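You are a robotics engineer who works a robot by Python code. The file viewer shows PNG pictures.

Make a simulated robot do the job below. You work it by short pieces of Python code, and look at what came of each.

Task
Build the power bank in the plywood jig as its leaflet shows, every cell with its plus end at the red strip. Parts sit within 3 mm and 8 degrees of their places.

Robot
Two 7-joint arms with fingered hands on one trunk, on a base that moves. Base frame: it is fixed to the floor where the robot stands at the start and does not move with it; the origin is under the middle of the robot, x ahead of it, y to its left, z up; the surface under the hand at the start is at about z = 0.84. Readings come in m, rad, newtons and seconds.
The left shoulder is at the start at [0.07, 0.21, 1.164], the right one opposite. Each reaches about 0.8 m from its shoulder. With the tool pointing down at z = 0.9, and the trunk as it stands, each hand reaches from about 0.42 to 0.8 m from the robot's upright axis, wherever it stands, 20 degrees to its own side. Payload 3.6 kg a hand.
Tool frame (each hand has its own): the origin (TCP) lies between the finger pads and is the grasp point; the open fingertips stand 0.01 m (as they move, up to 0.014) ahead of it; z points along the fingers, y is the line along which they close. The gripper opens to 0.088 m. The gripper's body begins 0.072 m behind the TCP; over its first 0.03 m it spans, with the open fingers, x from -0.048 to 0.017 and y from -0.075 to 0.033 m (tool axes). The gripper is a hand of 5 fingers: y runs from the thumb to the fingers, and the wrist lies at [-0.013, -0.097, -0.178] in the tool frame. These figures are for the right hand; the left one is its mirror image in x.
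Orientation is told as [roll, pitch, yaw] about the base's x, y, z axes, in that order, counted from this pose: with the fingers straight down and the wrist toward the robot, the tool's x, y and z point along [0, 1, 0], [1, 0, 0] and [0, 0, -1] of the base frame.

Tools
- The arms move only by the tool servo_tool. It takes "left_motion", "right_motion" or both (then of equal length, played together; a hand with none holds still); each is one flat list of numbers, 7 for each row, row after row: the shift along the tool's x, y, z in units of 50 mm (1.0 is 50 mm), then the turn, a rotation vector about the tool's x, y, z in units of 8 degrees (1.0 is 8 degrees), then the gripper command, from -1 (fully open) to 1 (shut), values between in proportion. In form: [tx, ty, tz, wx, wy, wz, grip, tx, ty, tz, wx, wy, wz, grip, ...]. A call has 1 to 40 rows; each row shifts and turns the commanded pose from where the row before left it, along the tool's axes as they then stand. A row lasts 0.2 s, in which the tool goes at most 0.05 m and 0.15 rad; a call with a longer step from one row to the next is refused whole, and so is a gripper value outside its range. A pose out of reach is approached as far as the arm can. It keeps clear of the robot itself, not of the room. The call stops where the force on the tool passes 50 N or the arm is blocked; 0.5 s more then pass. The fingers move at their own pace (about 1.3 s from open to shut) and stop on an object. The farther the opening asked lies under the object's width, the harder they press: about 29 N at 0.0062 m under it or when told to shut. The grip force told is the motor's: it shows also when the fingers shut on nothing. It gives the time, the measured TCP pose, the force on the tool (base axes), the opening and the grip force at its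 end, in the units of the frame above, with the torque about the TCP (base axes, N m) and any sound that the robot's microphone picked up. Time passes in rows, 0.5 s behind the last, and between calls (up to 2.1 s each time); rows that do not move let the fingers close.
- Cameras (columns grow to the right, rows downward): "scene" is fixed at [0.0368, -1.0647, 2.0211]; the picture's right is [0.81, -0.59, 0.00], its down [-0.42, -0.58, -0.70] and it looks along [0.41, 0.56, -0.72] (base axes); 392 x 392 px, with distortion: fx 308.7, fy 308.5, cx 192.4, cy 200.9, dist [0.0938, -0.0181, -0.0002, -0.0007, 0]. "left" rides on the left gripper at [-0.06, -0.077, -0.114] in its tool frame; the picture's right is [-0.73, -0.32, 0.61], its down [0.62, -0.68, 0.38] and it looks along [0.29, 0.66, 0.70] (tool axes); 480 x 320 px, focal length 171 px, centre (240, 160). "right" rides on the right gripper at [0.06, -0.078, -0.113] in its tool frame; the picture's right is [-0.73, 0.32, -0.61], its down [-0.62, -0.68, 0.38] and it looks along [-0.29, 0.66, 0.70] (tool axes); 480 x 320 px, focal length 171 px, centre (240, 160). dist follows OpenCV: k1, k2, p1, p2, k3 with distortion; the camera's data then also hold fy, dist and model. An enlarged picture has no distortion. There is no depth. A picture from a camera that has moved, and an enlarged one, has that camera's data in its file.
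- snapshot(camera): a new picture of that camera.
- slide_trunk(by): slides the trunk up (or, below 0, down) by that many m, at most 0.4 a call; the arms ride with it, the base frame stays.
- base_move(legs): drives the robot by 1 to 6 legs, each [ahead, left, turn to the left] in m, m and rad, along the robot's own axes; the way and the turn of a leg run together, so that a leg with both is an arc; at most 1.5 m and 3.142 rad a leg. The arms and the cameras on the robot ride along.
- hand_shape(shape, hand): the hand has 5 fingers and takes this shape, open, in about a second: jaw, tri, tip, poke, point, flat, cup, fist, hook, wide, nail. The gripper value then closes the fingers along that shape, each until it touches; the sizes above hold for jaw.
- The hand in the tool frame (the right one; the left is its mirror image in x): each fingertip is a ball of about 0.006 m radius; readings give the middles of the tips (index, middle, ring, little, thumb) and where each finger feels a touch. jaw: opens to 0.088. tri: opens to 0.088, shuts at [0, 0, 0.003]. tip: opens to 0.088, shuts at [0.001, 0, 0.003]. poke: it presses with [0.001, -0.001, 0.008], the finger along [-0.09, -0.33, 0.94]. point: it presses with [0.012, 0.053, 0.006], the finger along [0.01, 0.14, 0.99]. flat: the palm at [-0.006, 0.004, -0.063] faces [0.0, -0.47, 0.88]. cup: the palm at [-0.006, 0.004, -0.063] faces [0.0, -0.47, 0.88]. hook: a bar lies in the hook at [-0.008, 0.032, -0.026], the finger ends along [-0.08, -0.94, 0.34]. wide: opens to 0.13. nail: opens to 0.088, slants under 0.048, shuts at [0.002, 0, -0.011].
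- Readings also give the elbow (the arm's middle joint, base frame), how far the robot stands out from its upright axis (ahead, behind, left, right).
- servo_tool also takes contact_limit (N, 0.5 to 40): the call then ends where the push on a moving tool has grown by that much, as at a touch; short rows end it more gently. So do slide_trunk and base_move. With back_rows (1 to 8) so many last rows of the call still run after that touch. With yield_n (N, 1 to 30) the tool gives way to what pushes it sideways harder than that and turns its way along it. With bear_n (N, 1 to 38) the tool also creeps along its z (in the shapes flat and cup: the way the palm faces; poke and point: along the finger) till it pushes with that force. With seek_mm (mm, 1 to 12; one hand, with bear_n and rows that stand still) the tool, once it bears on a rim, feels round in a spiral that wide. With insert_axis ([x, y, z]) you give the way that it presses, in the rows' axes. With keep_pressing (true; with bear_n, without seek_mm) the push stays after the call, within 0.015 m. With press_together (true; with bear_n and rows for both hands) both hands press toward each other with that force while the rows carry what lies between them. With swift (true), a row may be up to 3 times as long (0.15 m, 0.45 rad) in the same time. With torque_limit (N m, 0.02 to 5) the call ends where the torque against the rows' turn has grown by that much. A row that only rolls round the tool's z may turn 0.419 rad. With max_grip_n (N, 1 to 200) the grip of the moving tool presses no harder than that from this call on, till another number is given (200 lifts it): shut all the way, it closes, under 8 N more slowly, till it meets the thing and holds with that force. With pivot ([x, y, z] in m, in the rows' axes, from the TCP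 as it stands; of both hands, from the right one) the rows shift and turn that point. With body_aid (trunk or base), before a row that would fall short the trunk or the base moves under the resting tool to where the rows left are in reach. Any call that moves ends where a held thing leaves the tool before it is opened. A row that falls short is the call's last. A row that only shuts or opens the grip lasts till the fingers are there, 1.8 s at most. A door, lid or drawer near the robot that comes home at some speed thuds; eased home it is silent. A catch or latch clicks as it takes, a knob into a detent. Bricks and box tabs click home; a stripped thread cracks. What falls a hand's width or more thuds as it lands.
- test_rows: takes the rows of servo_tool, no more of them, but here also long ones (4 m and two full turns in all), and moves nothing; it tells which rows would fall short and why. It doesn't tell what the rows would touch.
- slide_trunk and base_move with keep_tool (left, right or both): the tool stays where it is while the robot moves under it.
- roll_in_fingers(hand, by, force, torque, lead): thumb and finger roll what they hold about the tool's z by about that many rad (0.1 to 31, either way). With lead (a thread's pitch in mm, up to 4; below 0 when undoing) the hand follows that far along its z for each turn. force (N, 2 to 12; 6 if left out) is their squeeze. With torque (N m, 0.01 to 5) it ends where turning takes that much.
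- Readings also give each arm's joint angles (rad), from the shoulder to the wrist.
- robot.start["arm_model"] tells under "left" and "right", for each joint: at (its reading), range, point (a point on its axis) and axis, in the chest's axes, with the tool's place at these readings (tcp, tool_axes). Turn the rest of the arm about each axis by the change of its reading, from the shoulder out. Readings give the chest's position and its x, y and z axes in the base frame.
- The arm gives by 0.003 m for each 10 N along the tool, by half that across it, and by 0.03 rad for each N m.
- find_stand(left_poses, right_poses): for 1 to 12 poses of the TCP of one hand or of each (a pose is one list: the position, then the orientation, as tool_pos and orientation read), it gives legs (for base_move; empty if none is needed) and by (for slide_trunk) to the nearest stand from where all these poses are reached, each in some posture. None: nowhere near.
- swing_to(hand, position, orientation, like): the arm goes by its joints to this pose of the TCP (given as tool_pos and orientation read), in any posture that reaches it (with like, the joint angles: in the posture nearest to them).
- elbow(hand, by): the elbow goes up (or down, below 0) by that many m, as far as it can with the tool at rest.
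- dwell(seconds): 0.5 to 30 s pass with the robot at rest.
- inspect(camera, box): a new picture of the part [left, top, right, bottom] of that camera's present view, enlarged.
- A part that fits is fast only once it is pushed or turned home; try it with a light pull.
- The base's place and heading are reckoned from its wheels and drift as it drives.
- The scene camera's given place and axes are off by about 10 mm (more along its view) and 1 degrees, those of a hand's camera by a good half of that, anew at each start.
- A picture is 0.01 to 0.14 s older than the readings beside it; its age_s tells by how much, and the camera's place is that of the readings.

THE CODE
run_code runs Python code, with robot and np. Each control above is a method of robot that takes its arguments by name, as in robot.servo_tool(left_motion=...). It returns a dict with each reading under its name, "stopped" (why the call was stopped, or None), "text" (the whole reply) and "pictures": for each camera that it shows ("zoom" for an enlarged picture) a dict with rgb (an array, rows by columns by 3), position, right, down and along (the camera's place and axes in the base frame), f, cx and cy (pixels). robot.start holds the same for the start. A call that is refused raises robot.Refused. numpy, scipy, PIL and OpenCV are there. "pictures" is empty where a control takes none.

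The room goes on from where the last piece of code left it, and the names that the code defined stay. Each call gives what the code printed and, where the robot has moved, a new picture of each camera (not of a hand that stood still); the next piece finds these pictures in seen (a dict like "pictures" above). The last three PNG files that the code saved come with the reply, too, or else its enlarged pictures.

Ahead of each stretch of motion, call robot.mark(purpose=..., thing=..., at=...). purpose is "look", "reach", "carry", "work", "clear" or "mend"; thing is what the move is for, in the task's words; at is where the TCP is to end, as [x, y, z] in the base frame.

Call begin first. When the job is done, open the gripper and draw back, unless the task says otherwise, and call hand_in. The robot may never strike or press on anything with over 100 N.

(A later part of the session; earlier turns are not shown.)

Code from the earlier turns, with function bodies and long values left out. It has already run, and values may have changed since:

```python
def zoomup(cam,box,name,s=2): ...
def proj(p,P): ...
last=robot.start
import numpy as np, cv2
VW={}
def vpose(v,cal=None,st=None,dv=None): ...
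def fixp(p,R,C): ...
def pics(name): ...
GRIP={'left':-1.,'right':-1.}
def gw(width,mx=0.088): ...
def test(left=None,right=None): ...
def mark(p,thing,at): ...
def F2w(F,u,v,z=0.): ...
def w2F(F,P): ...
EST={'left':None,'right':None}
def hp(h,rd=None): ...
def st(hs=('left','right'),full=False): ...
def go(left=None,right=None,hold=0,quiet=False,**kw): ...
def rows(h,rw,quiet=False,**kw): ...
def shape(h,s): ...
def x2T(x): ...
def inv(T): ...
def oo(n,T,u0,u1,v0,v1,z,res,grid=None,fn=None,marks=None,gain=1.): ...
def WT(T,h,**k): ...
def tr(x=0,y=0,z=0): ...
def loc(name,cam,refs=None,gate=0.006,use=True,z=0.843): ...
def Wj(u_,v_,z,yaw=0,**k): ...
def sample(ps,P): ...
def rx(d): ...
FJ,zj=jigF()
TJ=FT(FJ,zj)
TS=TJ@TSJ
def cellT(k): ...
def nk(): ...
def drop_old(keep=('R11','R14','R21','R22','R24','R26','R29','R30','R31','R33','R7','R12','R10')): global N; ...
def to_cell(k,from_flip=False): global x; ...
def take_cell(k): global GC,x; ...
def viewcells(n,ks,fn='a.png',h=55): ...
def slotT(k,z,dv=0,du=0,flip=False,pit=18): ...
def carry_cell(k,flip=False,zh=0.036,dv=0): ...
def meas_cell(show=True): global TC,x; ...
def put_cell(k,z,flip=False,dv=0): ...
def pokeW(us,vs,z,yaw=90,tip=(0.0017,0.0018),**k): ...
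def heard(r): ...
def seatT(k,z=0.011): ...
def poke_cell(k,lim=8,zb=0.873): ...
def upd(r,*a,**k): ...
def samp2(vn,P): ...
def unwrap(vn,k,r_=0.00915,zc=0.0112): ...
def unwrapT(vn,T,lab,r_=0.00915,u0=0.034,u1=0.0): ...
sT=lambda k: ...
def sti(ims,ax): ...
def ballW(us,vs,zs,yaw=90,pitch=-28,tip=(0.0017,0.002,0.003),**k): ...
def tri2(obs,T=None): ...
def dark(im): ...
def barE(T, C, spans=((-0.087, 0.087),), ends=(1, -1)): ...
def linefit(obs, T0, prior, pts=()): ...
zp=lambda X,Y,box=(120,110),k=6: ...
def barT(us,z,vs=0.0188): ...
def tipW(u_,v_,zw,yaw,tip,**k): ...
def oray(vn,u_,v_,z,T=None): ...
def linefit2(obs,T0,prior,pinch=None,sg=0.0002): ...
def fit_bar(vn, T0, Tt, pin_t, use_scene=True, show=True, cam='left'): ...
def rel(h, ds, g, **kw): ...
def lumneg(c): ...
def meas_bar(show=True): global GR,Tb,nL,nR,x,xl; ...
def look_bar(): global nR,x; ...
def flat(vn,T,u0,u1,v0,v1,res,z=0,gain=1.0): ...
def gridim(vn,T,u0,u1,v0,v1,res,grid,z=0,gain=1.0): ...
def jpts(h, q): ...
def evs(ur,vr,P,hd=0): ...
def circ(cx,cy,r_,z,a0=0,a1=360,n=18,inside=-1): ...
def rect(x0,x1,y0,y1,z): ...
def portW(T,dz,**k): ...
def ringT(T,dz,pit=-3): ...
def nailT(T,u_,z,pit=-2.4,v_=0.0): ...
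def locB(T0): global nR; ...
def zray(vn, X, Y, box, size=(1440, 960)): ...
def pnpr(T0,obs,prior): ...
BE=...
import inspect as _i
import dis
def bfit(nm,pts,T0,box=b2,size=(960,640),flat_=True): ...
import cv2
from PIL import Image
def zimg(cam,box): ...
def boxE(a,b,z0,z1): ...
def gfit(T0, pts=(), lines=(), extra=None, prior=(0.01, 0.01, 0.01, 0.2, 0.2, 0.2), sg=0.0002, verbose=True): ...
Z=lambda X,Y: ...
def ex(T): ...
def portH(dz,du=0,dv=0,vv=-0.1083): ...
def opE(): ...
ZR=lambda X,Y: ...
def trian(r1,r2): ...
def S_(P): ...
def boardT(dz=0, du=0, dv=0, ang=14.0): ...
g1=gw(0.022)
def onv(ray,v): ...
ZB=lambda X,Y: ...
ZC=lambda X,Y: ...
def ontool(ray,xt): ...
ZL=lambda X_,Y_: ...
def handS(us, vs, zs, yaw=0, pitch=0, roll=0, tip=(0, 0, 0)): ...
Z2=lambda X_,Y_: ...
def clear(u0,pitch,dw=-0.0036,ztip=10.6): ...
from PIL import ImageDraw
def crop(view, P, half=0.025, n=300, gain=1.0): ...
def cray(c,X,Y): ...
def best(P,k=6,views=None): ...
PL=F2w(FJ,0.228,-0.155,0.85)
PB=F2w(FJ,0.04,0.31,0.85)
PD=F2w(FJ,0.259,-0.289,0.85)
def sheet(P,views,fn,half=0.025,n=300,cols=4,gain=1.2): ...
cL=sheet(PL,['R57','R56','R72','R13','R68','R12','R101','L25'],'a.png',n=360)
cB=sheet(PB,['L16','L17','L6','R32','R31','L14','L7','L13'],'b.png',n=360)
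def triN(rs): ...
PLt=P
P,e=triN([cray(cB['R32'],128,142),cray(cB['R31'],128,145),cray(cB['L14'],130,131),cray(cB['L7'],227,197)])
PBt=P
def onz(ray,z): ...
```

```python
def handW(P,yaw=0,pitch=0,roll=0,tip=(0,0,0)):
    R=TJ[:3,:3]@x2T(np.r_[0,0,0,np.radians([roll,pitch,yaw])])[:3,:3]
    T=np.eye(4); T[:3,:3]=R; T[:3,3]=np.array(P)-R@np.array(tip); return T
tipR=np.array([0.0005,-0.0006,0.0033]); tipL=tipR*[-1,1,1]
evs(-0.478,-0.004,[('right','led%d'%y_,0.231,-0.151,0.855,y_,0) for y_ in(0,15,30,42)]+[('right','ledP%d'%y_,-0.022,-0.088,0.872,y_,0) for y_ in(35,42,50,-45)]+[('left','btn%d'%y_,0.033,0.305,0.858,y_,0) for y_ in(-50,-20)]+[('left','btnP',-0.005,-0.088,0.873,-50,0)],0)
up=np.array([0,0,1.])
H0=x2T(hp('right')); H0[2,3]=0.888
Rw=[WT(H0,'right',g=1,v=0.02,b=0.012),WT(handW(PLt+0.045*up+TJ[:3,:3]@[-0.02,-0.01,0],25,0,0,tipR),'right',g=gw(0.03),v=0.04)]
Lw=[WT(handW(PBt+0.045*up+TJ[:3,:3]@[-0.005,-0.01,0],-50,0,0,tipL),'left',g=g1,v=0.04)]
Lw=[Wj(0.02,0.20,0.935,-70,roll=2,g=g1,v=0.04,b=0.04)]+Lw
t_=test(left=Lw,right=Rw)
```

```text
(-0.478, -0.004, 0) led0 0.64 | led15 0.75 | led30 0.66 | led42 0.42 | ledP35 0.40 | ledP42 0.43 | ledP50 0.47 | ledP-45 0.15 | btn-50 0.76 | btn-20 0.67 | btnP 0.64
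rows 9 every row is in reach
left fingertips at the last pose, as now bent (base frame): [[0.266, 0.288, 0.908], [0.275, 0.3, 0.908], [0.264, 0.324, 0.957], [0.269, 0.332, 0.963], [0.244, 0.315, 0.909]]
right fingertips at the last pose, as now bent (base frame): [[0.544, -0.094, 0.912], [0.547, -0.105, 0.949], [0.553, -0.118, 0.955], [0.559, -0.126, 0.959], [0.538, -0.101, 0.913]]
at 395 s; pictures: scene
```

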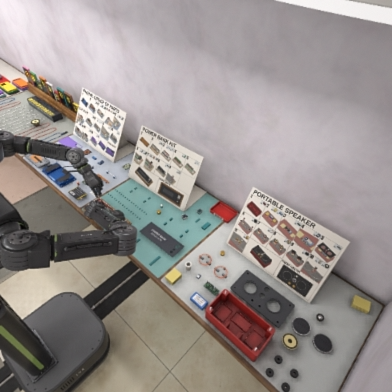

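```python
mark('reach','white LED and orange button',PLt)
r=go(left=Lw,right=Rw)
shape('right','tip'); shape('left','tip')
st()
xL=loc('L29','left'); nR='R%d'%nk(); xR=loc(nR,'right'); print(nR)
def crop(view,P,half=0.025,n=300,gain=1.0):
    R,C=vpose(VW[view]); d=P-C; dist=np.linalg.norm(d); d/=dist
    r_=np.cross(d,[0,0,1.]); r_/=np.linalg.norm(r_); dn=np.cross(d,r_)
    g=(np.arange(n)+0.5)/n*2*half-half
    Pw=P+g[None,:,None]*r_+g[:,None,None]*dn
    out=np.zeros((n,n,3),np.float32); bestd=np.full((n,n),-1e9)
    for p in pics(view):
        q=proj(p,Pw.reshape(-1,3)); q=np.nan_to_num(np.array(q,float),nan=-1e4).reshape(n,n,2); H_,W_=p['rgb'].shape[:2]
        m=np.minimum(np.minimum(q[...,0],W_-1-q[...,0]),np.minimum(q[...,1],H_-1-q[...,1]))
        ok=(m>=0)&(m>bestd)
        if ok.any():
            im=cv2.remap(p['rgb'],q[...,0].astype(np.float32),q[...,1].astype(np.float32),cv2.INTER_LINEAR); out[ok]=im[ok]; bestd[ok]=m[ok]
    im=(255*(np.clip(out,0,255)/255)**(1/gain)).astype(np.uint8)
    return im,dict(P=P,r=r_,dn=dn,C=C,half=half,n=n,dist=dist)
c1=sheet(PLt-0.007*up,[nR,'R68'],'a.png',half=0.02,n=600,cols=2)
c2=sheet(PBt-0.007*up,['L29','R32'],'b.png',half=0.02,n=600,cols=2)
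```

```text
stopped: None | t 398.6 ["left joints allow a turn about the tool's z of: [1.571, -0.175]", "right joints allow a turn about the tool's z of: [0.0, 0.0]"]
  left [0.2721 0.2951 0.9121] [  1.2   -0.34 -39.33] F [0.1, -0.9, 0.3] T [0.02, -0.02, -0.01] w 0.0225 gf 0.0 mrg 0.78 
  right [ 0.539  -0.1204  0.8986] [ 0.29  0.57 35.49] F [0.5, -0.5, 0.3] T [0.0, 0.0, 0.01] w 0.0297 gf 0.1 mrg 0.75 
  err mm/deg left [-1.03  0.7   5.4   1.2  -0.34  0.2 ]
  err mm/deg right [ 2.95  0.35 -4.95  0.29  0.57  0.03]
stopped: None | t 400.4 []
  left [0.2721 0.2949 0.9122] [  1.2   -0.34 -39.33] F [-0.7, -0.4, -1.2] T [-0.02, 0.02, 0.0] w 0.0818 gf 0.0 mrg 0.78 
  right [ 0.5389 -0.1204  0.8988] [ 0.29  0.57 35.49] F [-0.1, -0.4, 0.0] T [0.0, 0.03, 0.01] w 0.0855 gf 0.0 mrg 0.75 
L29 tracks (163, 418) dv [-0.34  0.2   0.88 -1.39 -0.02 -1.52]
  view-cmd mm/deg [-0.8   0.33  4.71  1.19 -0.37  0.19]  view-read [ 0.24 -0.17 -0.79 -0.01 -0.03 -0.01]
R105 tracks (46, 126) dv [ 1.83 -0.09 -0.38  1.22 -1.03 -1.21]
  view-cmd mm/deg [ 2.81 -0.71 -5.37  0.28  0.42 -0.04]  view-read [-0.04 -1.06 -0.62 -0.01 -0.15 -0.06]
R105
at 405 s; pictures: scene, right, left, a.png, b.png
```

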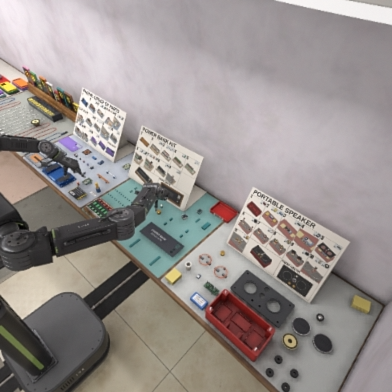

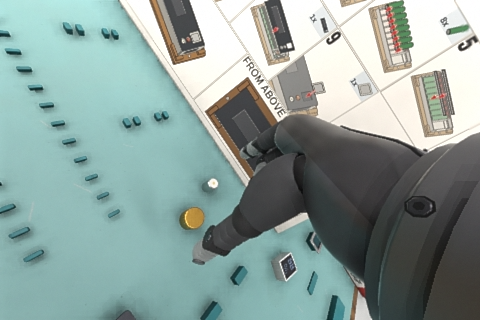

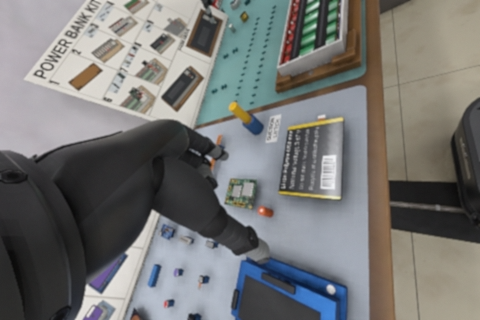

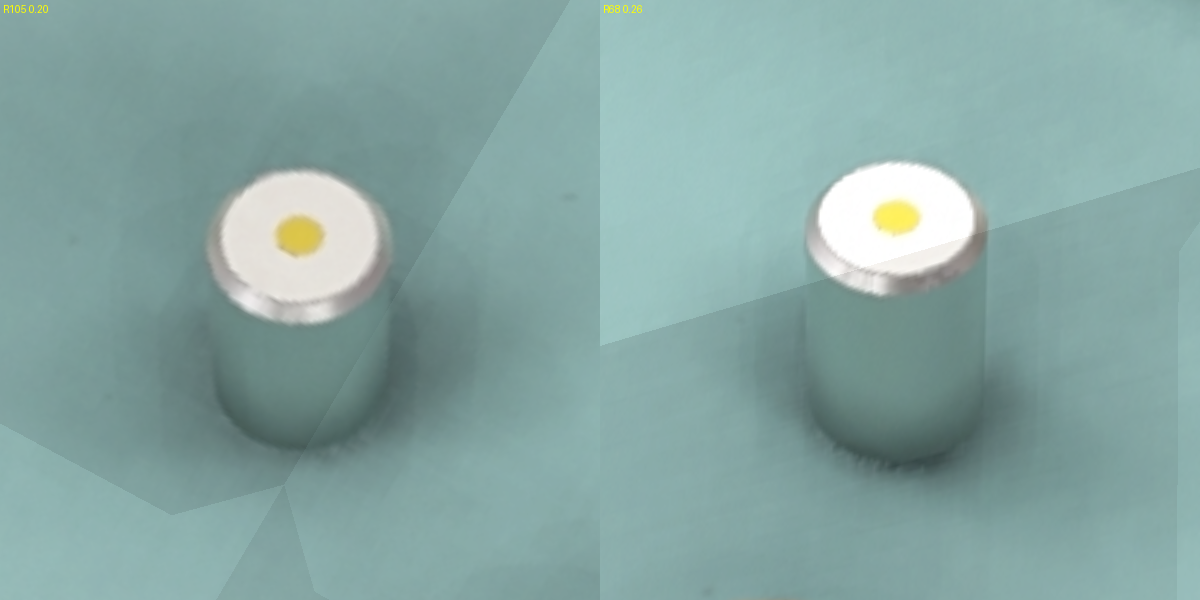

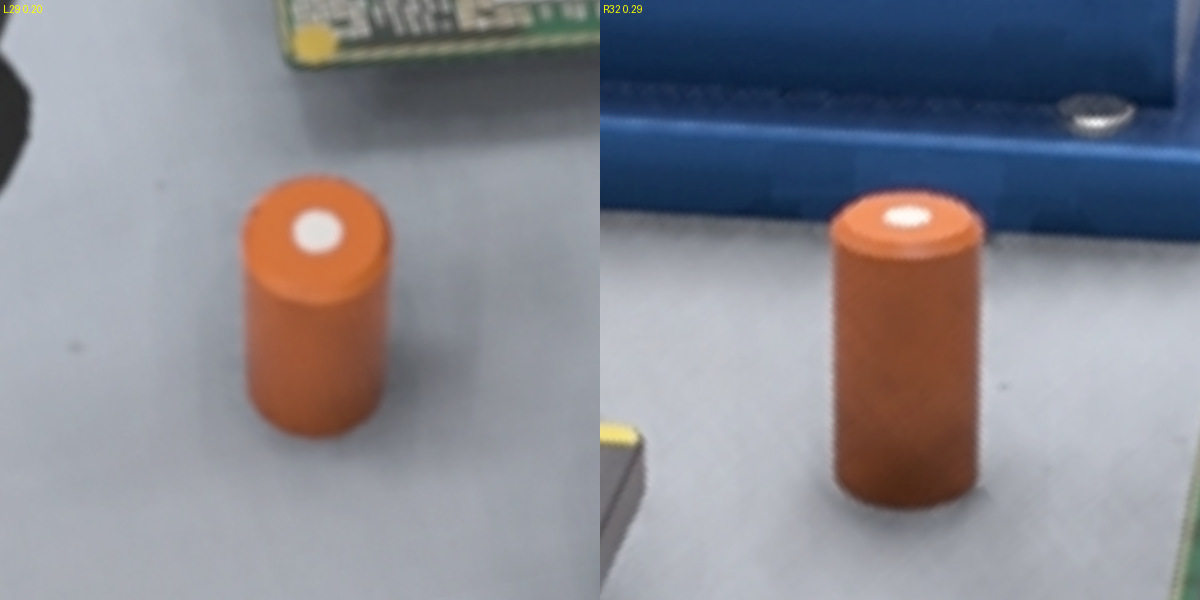

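```python
P,e=triN([cray(c1[nR],300,236),cray(c1['R68'],297,217),cray(cL['R101'],146,143),cray(cL['L25'],145,144)]); print('LED',np.round(w2F(FJ,P),4),e); PLt=P
P,e=triN([cray(c2['L29'],317,231),cray(c2['R32'],307,216),cray(cB['L7'],227,197)]); print('btn',np.round(w2F(FJ,P),4),e); PBt=P
for nm_,c_,p_,Pt,r_ in [('LED',c1[nR],(300,451),PLt,0.0058),('btn',c2['L29'],(315,437),PBt,0.0048),('btn',c2['R32'],(306,507),PBt,0.0048)]:
    C,d=cray(c_,*p_); hd=np.linalg.norm(Pt[:2]-C[:2])-r_; print(nm_,'foot z',C[2]+d[2]/np.linalg.norm(d[:2])*hd)
zoomup('right',[130,0,380,150],'a.png',3)
zoomup('left',[90,30,230,130],'b.png',3)
```

```text
LED [ 0.231  -0.1508  0.8553] [0.25 0.59 0.35 0.42]
btn [0.0336 0.3039 0.8581] [0.16 0.22 0.13]
LED foot z 0.8379046430561157
btn foot z 0.8396992365798914
btn foot z 0.8390175556565618
at 408 s; pictures: a.png, b.png
```

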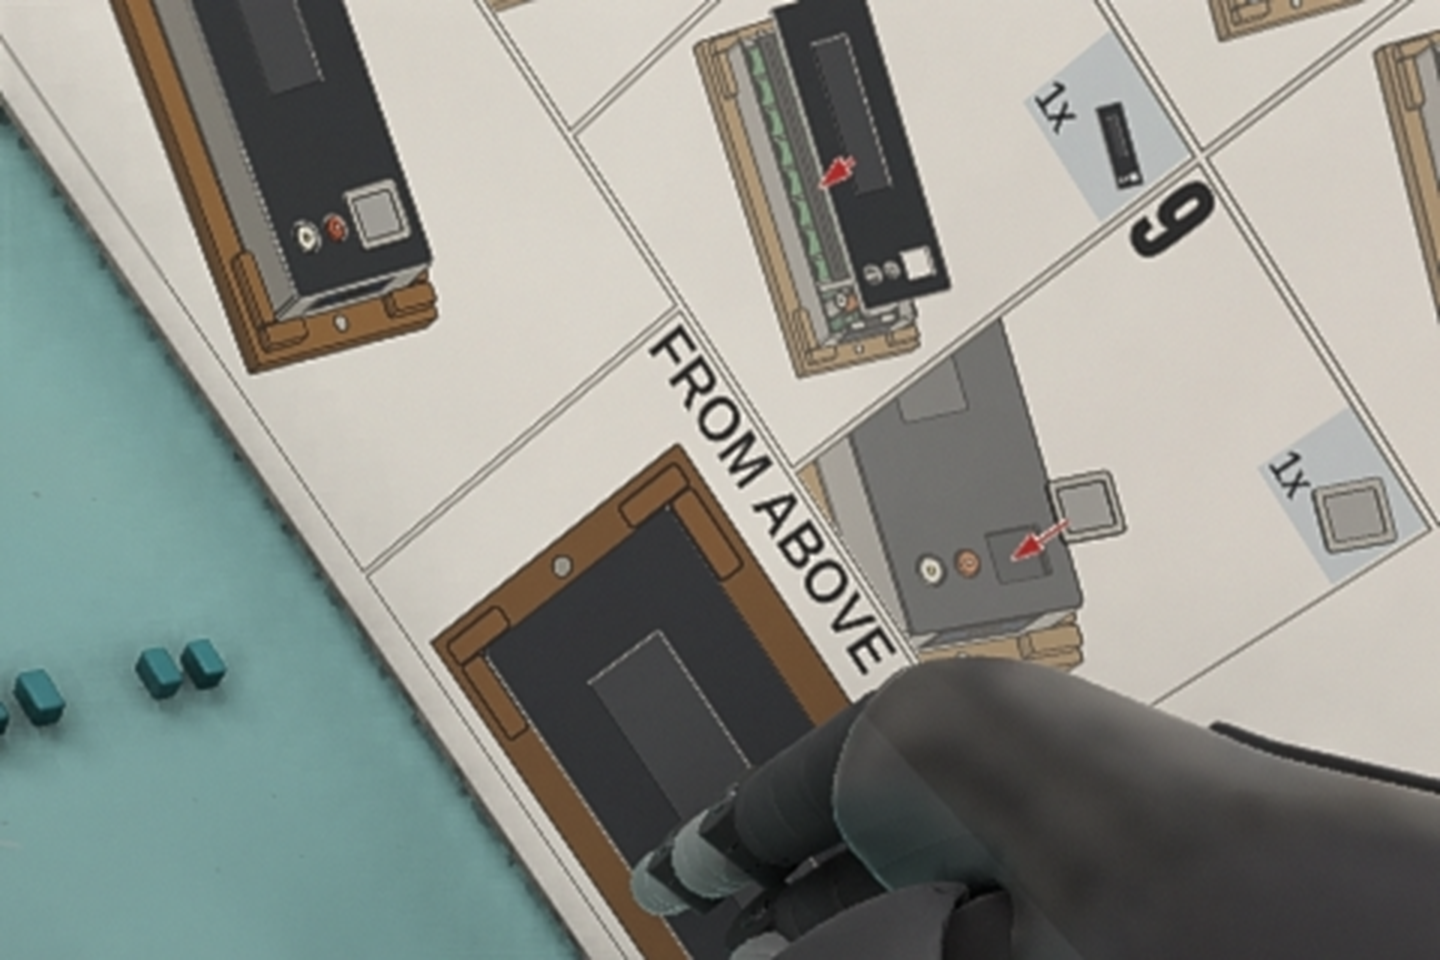

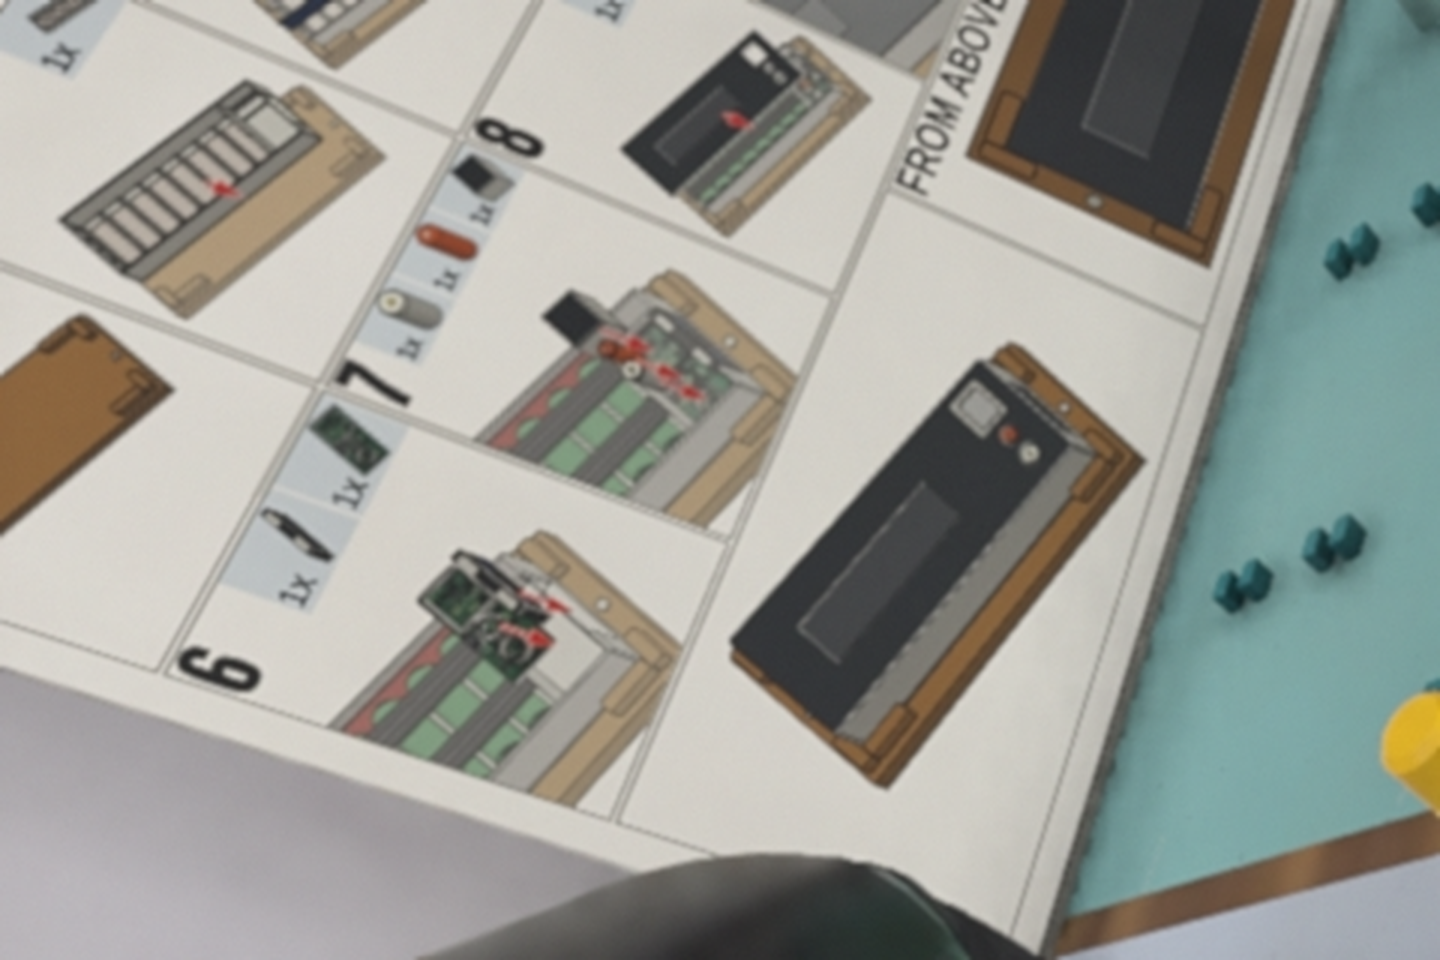

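```python
EST['left']=xL; EST['right']=xR
gL=gw(0.024); gR=gw(0.026)
Rw=[WT(handW(PLt+0.010*up,30,0,0,tipR),'right',g=gR,v=0.009,b=0.003)]
Lw=[WT(handW(PBt+0.010*up,-50,0,0,tipL),'left',g=gL,v=0.009,b=0.003)]
r=go(left=Lw,right=Rw,hold=1)
xL=loc('L30','left'); nR='R%d'%nk(); xR=loc(nR,'right'); print(nR)
print(last['right_fingertips'][0],last['right_fingertips'][4],last['left_fingertips'][0],last['left_fingertips'][4])
print('LED in hand',np.round((inv(x2T(xR))@np.r_[PLt,1])[:3]*1000,1),'btn in hand',np.round((inv(x2T(xL))@np.r_[PBt,1])[:3]*1000,1))
c1=sheet(PLt,[nR],'a.png',half=0.03,n=720,cols=1)
c2=sheet(PBt,['L30'],'b.png',half=0.03,n=720,cols=1)
```

```text
stopped: None | t 411.9 ["left joints allow a turn about the tool's z of: [1.047, -0.175]", "right joints allow a turn about the tool's z of: [0.0, 0.0]"]
  left [0.2755 0.3046 0.8716] [  0.11   0.17 -39.28] F [-0.4, 0.4, -0.3] T [-0.01, -0.03, 0.01] w 0.0269 gf 2.5 mrg 0.79 
  right [ 0.5547 -0.1068  0.8699] [-0.17 -0.06 40.36] F [0.0, 0.1, 0.5] T [0.01, 0.03, -0.03] w 0.0265 gf 0.1 mrg 0.57 
  err mm/deg left [-1.69  0.48  0.22  0.11  0.17  0.26]
  err mm/deg right [ 0.75  0.33  1.3  -0.17 -0.06 -0.1 ]
L30 tracks (130, 334) dv [-0.58 -0.96 -0.5   1.08  1.55 -0.1 ]
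  view-cmd mm/deg [-1.7   1.18 -0.89  0.05  0.06  0.19]  view-read [-0.01  0.7  -1.11 -0.06 -0.11 -0.06]
R106 tracks (55, 136) dv [ 0.92 -0.44 -0.93 -0.85 -0.48 -1.94]
  view-cmd mm/deg [ 0.5  -0.27  0.93 -0.15 -0.15 -0.18]  view-read [-0.25 -0.6  -0.37  0.02 -0.09 -0.08]
R106
[-0.0003, 0.0188, 0.0054] [-0.0001, -0.0198, 0.0018] [-0.0002, 0.0175, 0.0032] [0.0001, -0.0185, 0.0019]
LED in hand [ 1.1 -0.8 14.2] btn in hand [-0.3  1.5 12.4]
at 412 s; pictures: scene, right, left, a.png, b.png
```

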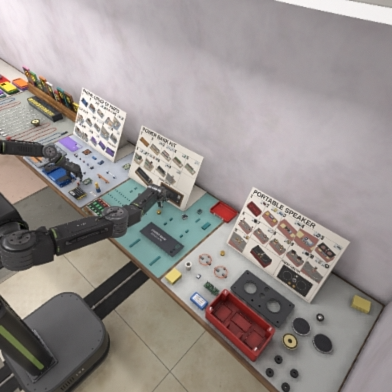

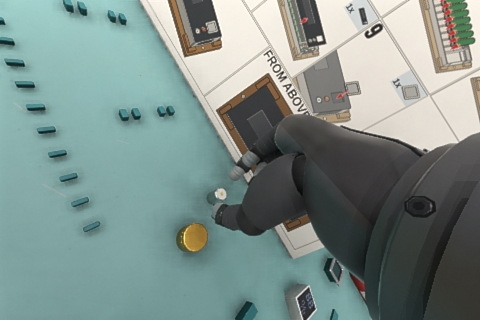

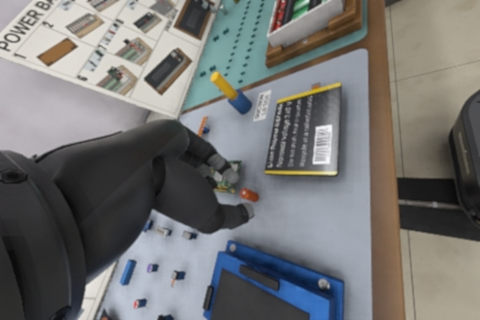

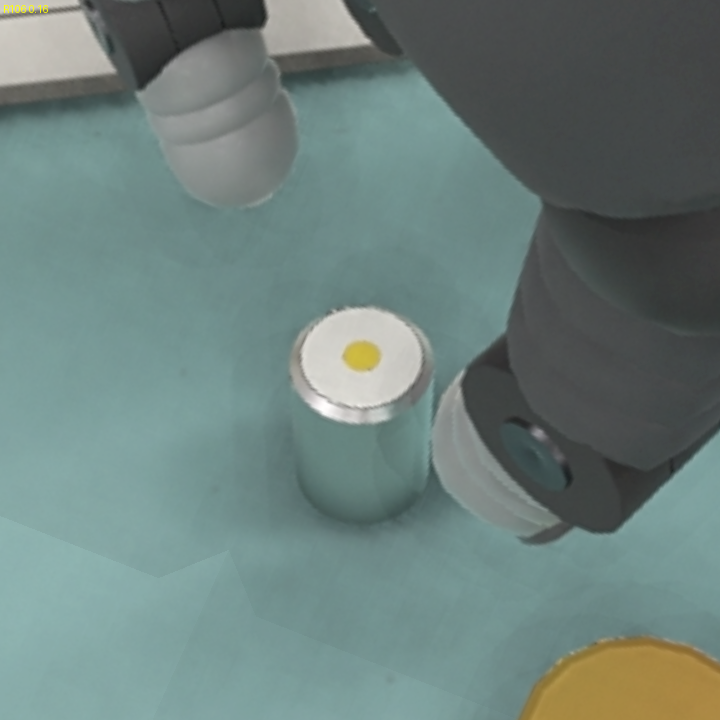

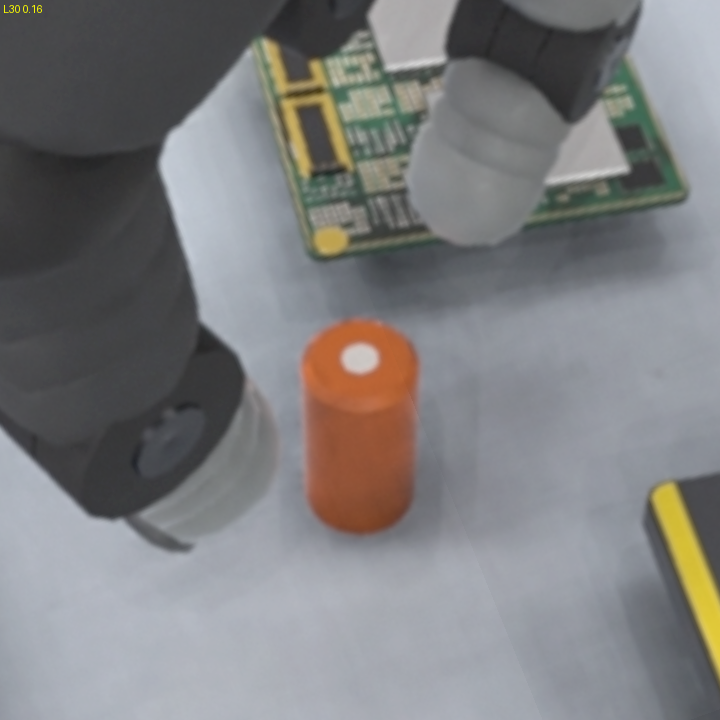

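```python
def both(L=None,R=None,**kw):
    a={}
    if L is not None: a['left_motion']=[float(v) for r_ in L for v in r_]
    if R is not None: a['right_motion']=[float(v) for r_ in R for v in r_]
    r=robot.servo_tool(**a,**kw); upd(r)
    for h,Q in(('left',L),('right',R)):
        if Q is not None: GRIP[h]=Q[-1][6]; EST.pop(h,None)
    st([h for h,Q in(('left',L),('right',R)) if Q is not None]); return r
def mm(x,y,z,g,w=(0,0,0)): return [x/50,y/50,z/50,w[0]/8,w[1]/8,w[2]/8,g]
dis.dis(rows)
```

```text
40           RESUME                   0

 41           LOAD_GLOBAL              0 (np)
              LOAD_ATTR                3 (atleast_2d + NULL|self)
              LOAD_GLOBAL              0 (np)
              LOAD_ATTR                5 (array + NULL|self)
              LOAD_FAST                1 (rw)
              LOAD_GLOBAL              6 (float)
              CALL                     2
              CALL                     1
              STORE_FAST               1 (rw)
              LOAD_GLOBAL              8 (robot)
              LOAD_ATTR               10 (servo_tool)
              PUSH_NULL
              LOAD_CONST               7 (())
              BUILD_MAP                0
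              LOAD_FAST                0 (h)
              LOAD_CONST               1 ('_motion')
              BINARY_OP                0 (+)
              LOAD_GLOBAL             13 (fl + NULL)
              LOAD_FAST                1 (rw)
              CALL                     1
              BUILD_MAP                1
              DICT_MERGE               1
              LOAD_FAST                3 (kw)
              DICT_MERGE               1
              CALL_FUNCTION_EX         1
              STORE_FAST               4 (r)
              LOAD_GLOBAL              7 (float + NULL)
              LOAD_FAST                1 (rw)
              LOAD_CONST               2 ((-1, 6))
              BINARY_SUBSCR
              CALL                     1
              LOAD_GLOBAL             14 (GRIP)
              LOAD_FAST                0 (h)
              STORE_SUBSCR

 42           LOAD_GLOBAL              0 (np)
              LOAD_ATTR               17 (abs + NULL|self)
              LOAD_FAST                1 (rw)
              LOAD_CONST               0 (None)
              LOAD_CONST               0 (None)
              BUILD_SLICE              2
              LOAD_CONST               0 (None)
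              LOAD_CONST               3 (6)
              BUILD_SLICE              2
              BUILD_TUPLE              2
              BINARY_SUBSCR
              CALL                     1
              LOAD_ATTR               19 (max + NULL|self)
              CALL                     0
              LOAD_CONST               4 (0)
              COMPARE_OP              72 (==)
              COPY                     1
              TO_BOOL
              POP_JUMP_IF_FALSE       22 (to L1)
              POP_TOP
              LOAD_FAST                4 (r)
              LOAD_CONST               5 ('stopped')
              BINARY_SUBSCR
              TO_BOOL
              UNARY_NOT
              COPY                     1
              TO_BOOL
              POP_JUMP_IF_FALSE        5 (to L1)
              POP_TOP
              LOAD_CONST               6 ('bear_n')
              LOAD_FAST                3 (kw)
              CONTAINS_OP              1
      L1:     STORE_FAST               5 (still)

 43           LOAD_GLOBAL             20 (EST)
              LOAD_FAST                0 (h)
              BINARY_SUBSCR
              STORE_FAST               6 (e)
              LOAD_GLOBAL             23 (upd + NULL)
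              LOAD_FAST_LOAD_FAST     69 (r, still)
              TO_BOOL
              POP_JUMP_IF_FALSE        2 (to L2)
              BUILD_LIST               0
              JUMP_FORWARD             2 (to L3)
      L2:     LOAD_FAST                0 (h)
              BUILD_LIST               1
      L3:     CALL                     2
              POP_TOP

 44           LOAD_FAST                5 (still)
              TO_BOOL
              POP_JUMP_IF_FALSE        9 (to L4)
              LOAD_FAST                6 (e)
              LOAD_GLOBAL             20 (EST)
              LOAD_FAST                0 (h)
              STORE_SUBSCR

 45   L4:     LOAD_FAST                2 (quiet)
              TO_BOOL
              POP_JUMP_IF_TRUE        12 (to L5)
              LOAD_GLOBAL             25 (st + NULL)
              LOAD_FAST                0 (h)
              BUILD_LIST               1
              CALL                     1
              POP_TOP

 46   L5:     LOAD_FAST                4 (r)
              RETURN_VALUE
at 412 s; pictures: none, as the robot has not moved
```

```python
def both(L=None,R=None,**kw):
    a={}; hs=[]
    for h,Q in(('left',L),('right',R)):
        if Q is not None: a[h+'_motion']=[float(v) for r_ in Q for v in r_]; hs.append(h)
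    r=robot.servo_tool(**a,**kw)
    for h,Q in(('left',L),('right',R)):
        if Q is not None: GRIP[h]=float(Q[-1][6])
    upd(r,hs); st(hs); return r
gL=gw(0.020); gR=gw(0.022)
r=both([mm(0,1.6,3,gL),mm(0,0.5,6,gL),mm(0,0,4.9,gL)],[mm(0.8,0,3.5,gR),mm(0.1,0,6.5,gR),mm(0,0,5.2,gR)])
xL=loc('L31','left'); nR='R%d'%nk(); xR=loc(nR,'right'); print(nR)
print(last['right_fingertips'][0],last['right_fingertips'][4],last['left_fingertips'][0],last['left_fingertips'][4])
print('LED in hand',np.round((inv(x2T(xR))@np.r_[PLt,1])[:3]*1000,1),'btn in hand',np.round((inv(x2T(xL))@np.r_[PBt,1])[:3]*1000,1))
c1=sheet(PLt,[nR],'a.png',half=0.03,n=720,cols=1)
c2=sheet(PBt,['L31'],'b.png',half=0.03,n=720,cols=1)
```

```text
stopped: None | t 413.1 ["left joints allow a turn about the tool's z of: [1.222, -0.175]", "right joints allow a turn about the tool's z of: [0.0, 0.0]"]
  left [0.2782 0.3031 0.8577] [  0.06   0.11 -39.28] F [-0.3, 0.3, 0.2] T [0.02, 0.03, 0.0] w 0.0204 gf 0.1 mrg 0.82 
  right [ 0.5535 -0.1045  0.8563] [-0.17 -0.06 40.36] F [0.1, -0.6, 0.4] T [0.03, -0.02, -0.01] w 0.0215 gf 0.1 mrg 0.48 
L31 tracks (128, 415) dv [ 0.58 -0.15 -0.1  -1.18  0.96  0.87]
  view-cmd mm/deg [-1.43 -0.36  0.12 -0.08 -0.02  0.04]  view-read [-1.43 -0.36  0.12 -0.08 -0.02  0.04]
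R107 tracks (45, 156) dv [ 1.37 -1.19  0.1  -0.98 -0.49 -2.6 ]
  view-cmd mm/deg [ 1.01 -1.63  0.03  0.05 -0.03 -0.06]  view-read [ 1.01 -1.63  0.03  0.05 -0.03 -0.06]
R107
[0.0002, 0.0167, 0.0041] [0.0004, -0.0171, 0.0017] [-0.0001, 0.0157, 0.0028] [0.0006, -0.0161, 0.0016]
LED in hand [ 0.1 -1.7  1. ] btn in hand [ 0.9 -1.1 -0.3]
at 413 s; pictures: scene, right, left, a.png, b.png
```

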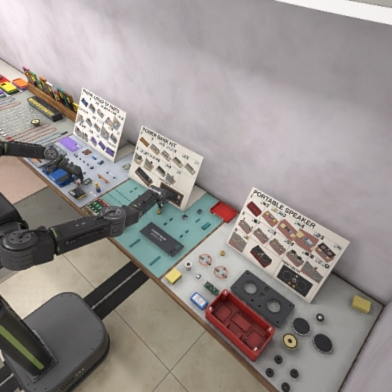

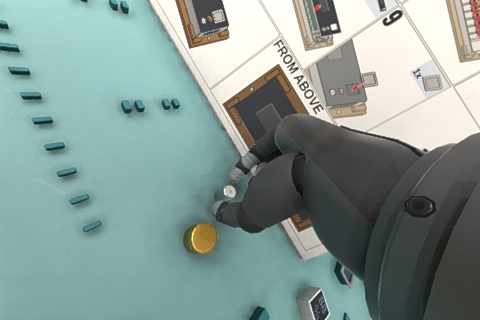

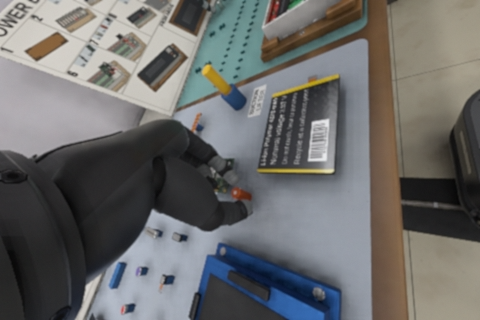

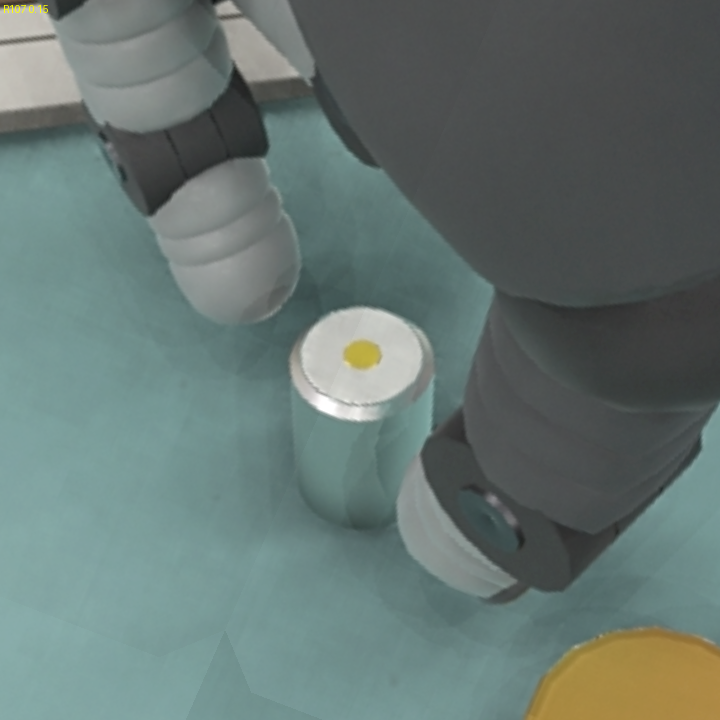

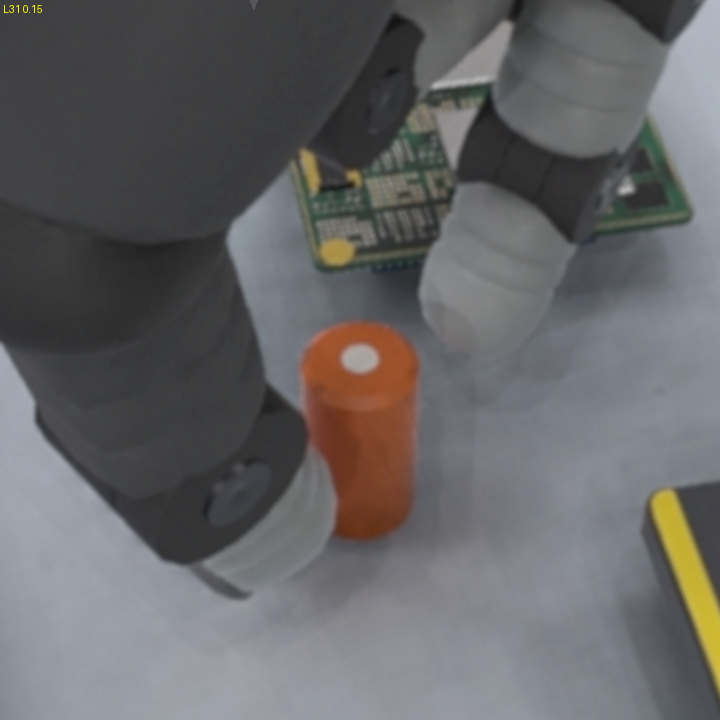

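```python
def cproj(c,P):
    d=P-c['C']; n=c['P']-c['C']; n=n/np.linalg.norm(n); t=c['dist']/(d@n); Q=c['C']+d*t-c['P']
    return np.array([(Q@c['r']/c['half']+1)/2*c['n'],(Q@c['dn']/c['half']+1)/2*c['n']]),t*c['n']/2/c['half']
def showtips(view,h,x,P,fn,half=0.03,n=720,extra=()):
    im,c=crop(view,P,half,n,1.2); I=Image.fromarray(im); d=ImageDraw.Draw(I); X=x2T(x)
    for t in (last[h+'_fingertips'][0],last[h+'_fingertips'][4]):
        q,s=cproj(c,(X@np.r_[t,1])[:3]); r_=0.006*s; d.ellipse([q[0]-r_,q[1]-r_,q[0]+r_,q[1]+r_],outline=(255,255,0))
    for T,E in extra:
        for e in E:
            a=cproj(c,(T@np.r_[e[0],1])[:3])[0]; b=cproj(c,(T@np.r_[e[1],1])[:3])[0]; d.line([tuple(a),tuple(b)],fill=(0,255,255))
    I.save(fn); return c
showtips(nR,'right',xR,PLt,'a.png'); showtips('L31','left',xL,PBt,'b.png');
```

```text
at 413 s; pictures: a.png, b.png
```

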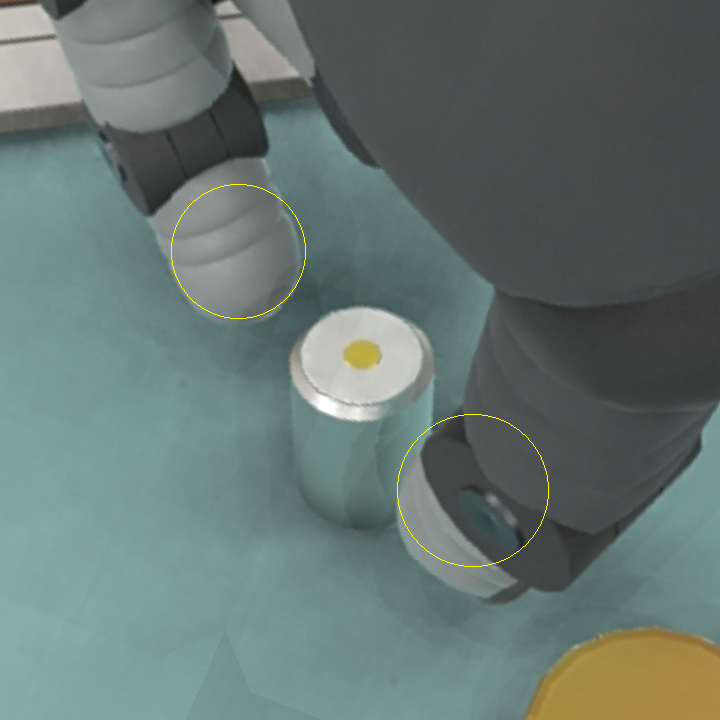

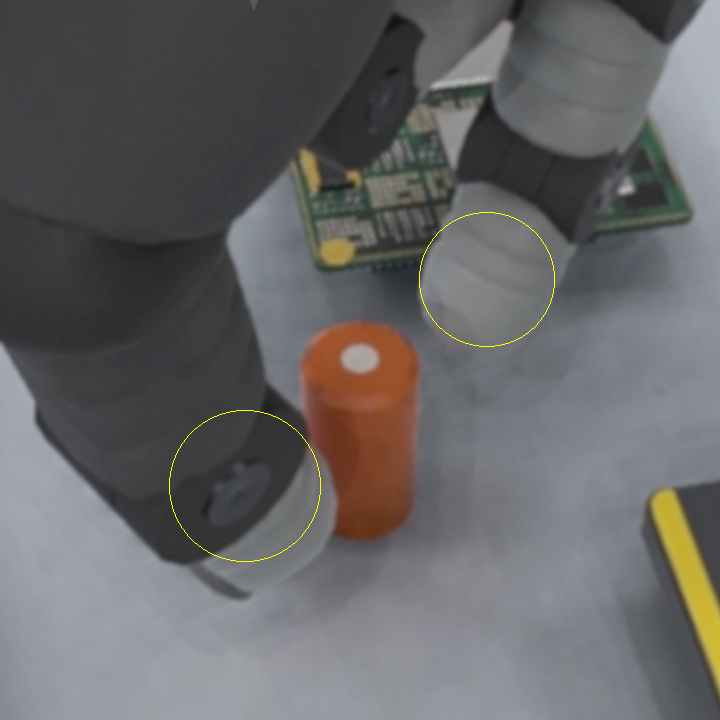

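```python
r=both([mm(1.0,-0.5,1.2,gL),mm(0,0,0,gL),mm(0,0,0,1)],[mm(0,-0.9,2.0,gR),mm(0,0,0,gR),mm(0,0,0,1)],max_grip_n=7.5)
xL=loc('L32','left'); nR='R%d'%nk(); xR=loc(nR,'right'); print(nR)
print(last['right_fingertips'][0],last['right_fingertips'][4],last['left_fingertips'][0],last['left_fingertips'][4])
print('LED in hand',np.round((inv(x2T(xR))@np.r_[PLt,1])[:3]*1000,1),'btn in hand',np.round((inv(x2T(xL))@np.r_[PBt,1])[:3]*1000,1))
def cylE(r_,h_): return circ(0,0,r_,0,n=24)+circ(0,0,r_,-h_,n=24)+[(np.array([0,0,0.]),np.array([0,0,-h_]),0)]
LE=cylE(0.006,0.0174); BtE=cylE(0.0049,0.019)
def TP(P): T=TJ.copy(); T[:3,3]=P; return T
cR=showtips(nR,'right',xR,PLt,'a.png',extra=[(TP(PLt),LE)]); cLf=showtips('L32','left',xL,PBt,'b.png',extra=[(TP(PBt),BtE)])
```

```text
stopped: None | t 415.3 ['left_mean force: [-0.07, 0.13, 0.01]', 'left_touch: [[0.0002, 0.0043, 0.0033], -, -, -, [0.0004, -0.0057, 0.0024]]', 'right_mean force: [0.03, -0.02, 0.01]', 'right_touch: [[0.0003, 0.0038, 0.0043], -, -, -, [-0.0006, -0.0068, 0.0019]]', "left joints allow a turn about the tool's z of: [1.222, -0.175]", "right joints allow a turn about the tool's z of: [0.0, 0.0]"]
  left [0.2764 0.3048 0.856 ] [  0.06   0.11 -39.28] F [0.0, -0.1, -0.7] T [0.01, 0.01, 0.01] w 0.0068 gf 3.3 mrg 0.81 
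  right [ 0.5522 -0.1035  0.8546] [ 0.23  0.23 40.48] F [0.0, -0.6, -0.3] T [-0.06, 0.02, 0.0] w 0.0067 gf 7.7 mrg 0.46 
L32 tracks (124, 489) dv [-1.13 -0.39 -0.21  0.17 -0.44 -0.6 ]
  view-cmd mm/deg [ 0.11 -0.93  0.15 -0.1  -0.03  0.03]  view-read [ 0.11 -0.93  0.15 -0.1  -0.03  0.03]
R108 tracks (55, 203) dv [ 1.37 -0.5  -0.   -0.8   0.18 -2.05]
  view-cmd mm/deg [ 1.21 -2.99 -1.06 -0.03  0.   -0.12]  view-read [ 1.21 -2.99 -1.06 -0.03  0.   -0.12]
R108
[0.0009, 0.0078, 0.0033] [0.0005, -0.0119, 0.0019] [-0.002, 0.0084, 0.0047] [-0.0002, -0.0113, 0.0021]
LED in hand [-0.4 -0.6 -1.8] btn in hand [ 0.1 -0.3 -1.9]
at 415 s; pictures: scene, right, left, a.png, b.png
```

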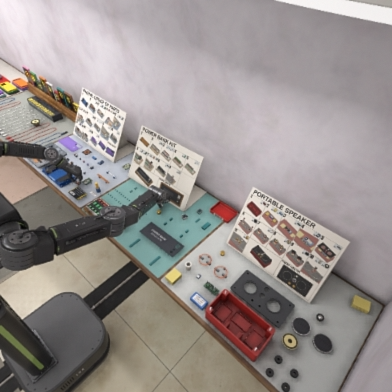

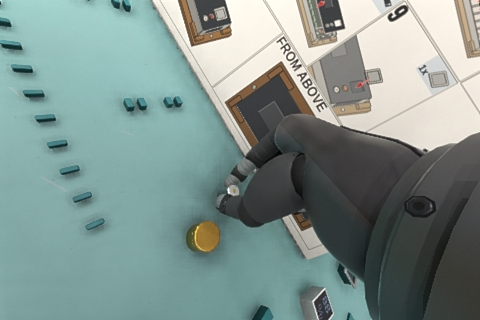

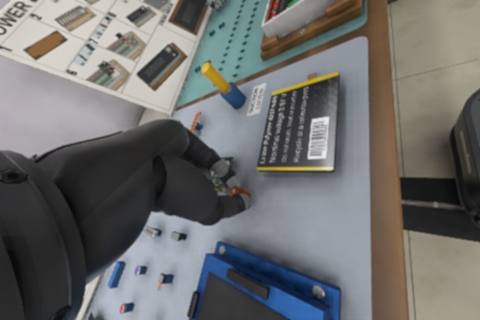

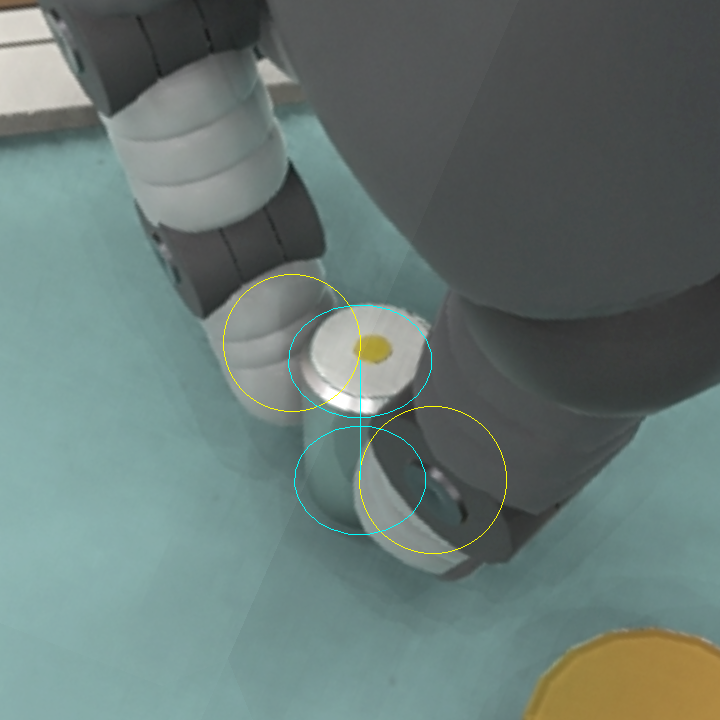

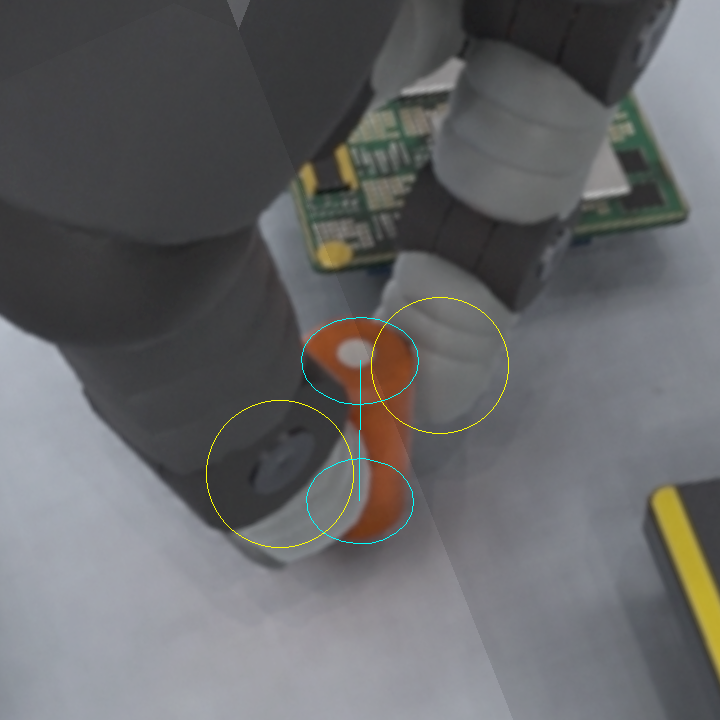

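```python
EST['left']=xL; EST['right']=xR
GL=inv(x2T(xR))@TP(PLt); GL[:3,3]=[-0.0008,-0.0014,-0.0018]
GBt=inv(x2T(xL))@TP(PBt); GBt[:3,3]=[0.0003,-0.0009,-0.0019]
HR=x2T(xR); HR[2,3]+=0.03; HL=x2T(xL); HL[2,3]+=0.04
ledTip=GL[:3,3]
Rw=[WT(HR,'right',g=1,v=0.02,b=0.012),WT(handS(0.05,-0.10,0.062,38,0,0,ledTip),'right',g=1,v=0.04,b=0.03),WT(handS(-0.0223,-0.088,0.045,42,0,0,ledTip),'right',g=1,v=0.02,b=0.01)]
Lw=[WT(HL,'left',g=1,v=0.025,b=0.015),Wj(0.02,0.22,0.935,-50,g=1,v=0.04,b=0.03),Wj(0.0,0.06,0.94,-50,g=1,v=0.04)]
t_=test(left=Lw,right=Rw)
mark('carry','white LED',handS(-0.0223,-0.088,0.024,42,0,0,ledTip)[:3,3])
r=go(left=Lw,right=Rw,hold=1)
xL=loc('L33','left'); nR='R%d'%nk(); xR=loc(nR,'right'); print(nR)
Pc=(TS@np.array([-0.0223,-0.088,0.025,1]))[:3]
TbS=TS@tr(0,-0.088,0.0066)
Tl=x2T(xR)@tr(*ledTip)@rx(180)
print(S_(Tl[:3,3]))
cR=showtips(nR,'right',xR,Pc,'a.png',half=0.033,n=1000,extra=[(Tl,LE),(TbS,BE)])
cLf=showtips('L33','right',xR,Pc,'b.png',half=0.033,n=1000,extra=[(Tl,LE),(TbS,BE)])
```

```text
rows 12 every row is in reach
left fingertips at the last pose, as now bent (base frame): [[0.29, 0.063, 0.937], [0.286, 0.077, 0.987], [0.292, 0.09, 0.992], [0.298, 0.097, 0.997], [0.276, 0.075, 0.939]]
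right fingertips at the last pose, as now bent (base frame): [[0.3, -0.072, 0.885], [0.3, -0.085, 0.935], [0.31, -0.096, 0.94], [0.316, -0.102, 0.945], [0.289, -0.089, 0.887]]
stopped: None | t 419.5 ['left_touch: [[0.0, 0.0039, 0.0031], -, -, -, [0.0001, -0.0064, 0.0028]]', 'right_touch: [[0.0001, 0.0043, 0.004], -, -, -, [-0.0003, -0.0066, 0.0025]]', "left joints allow a turn about the tool's z of: [2.094, -2.793]", "right joints allow a turn about the tool's z of: [2.443, -0.349]"]
  left [0.2864 0.0595 0.943 ] [ -0.34  -0.34 -40.02] F [0.0, 0.0, -0.3] T [0.01, 0.02, -0.01] w 0.0056 gf 3.4 mrg 0.53 
  right [ 0.2939 -0.0878  0.8911] [-0.34 -0.17 52.28] F [0.1, -0.5, 0.4] T [0.01, 0.0, 0.03] w 0.0059 gf 7.9 mrg 0.51 
  err mm/deg left [-1.31  1.34  3.   -0.34 -0.34 -0.49]
  err mm/deg right [ 0.99  1.85  0.08 -0.34 -0.17 -0.19]
L33 tracks (103, 451) dv [ 0.3  -1.39  0.4  -0.76  3.94 -1.4 ]
  view-cmd mm/deg [-0.78  0.49  3.35 -0.44 -0.2  -0.53]  view-read [ 0.53 -0.85  0.35 -0.1   0.14 -0.04]
R109 tracks (80, 282) dv [ 0.28  0.11  0.22  0.21  3.53 -1.34]
  view-cmd mm/deg [-0.11  0.51 -0.91 -0.18 -0.08 -0.29]  view-read [-1.1  -1.34 -0.99  0.16  0.09 -0.11]
R109
[-22.33 -87.48  44.09]
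at 419 s; pictures: scene, right, left, a.png, b.png
```

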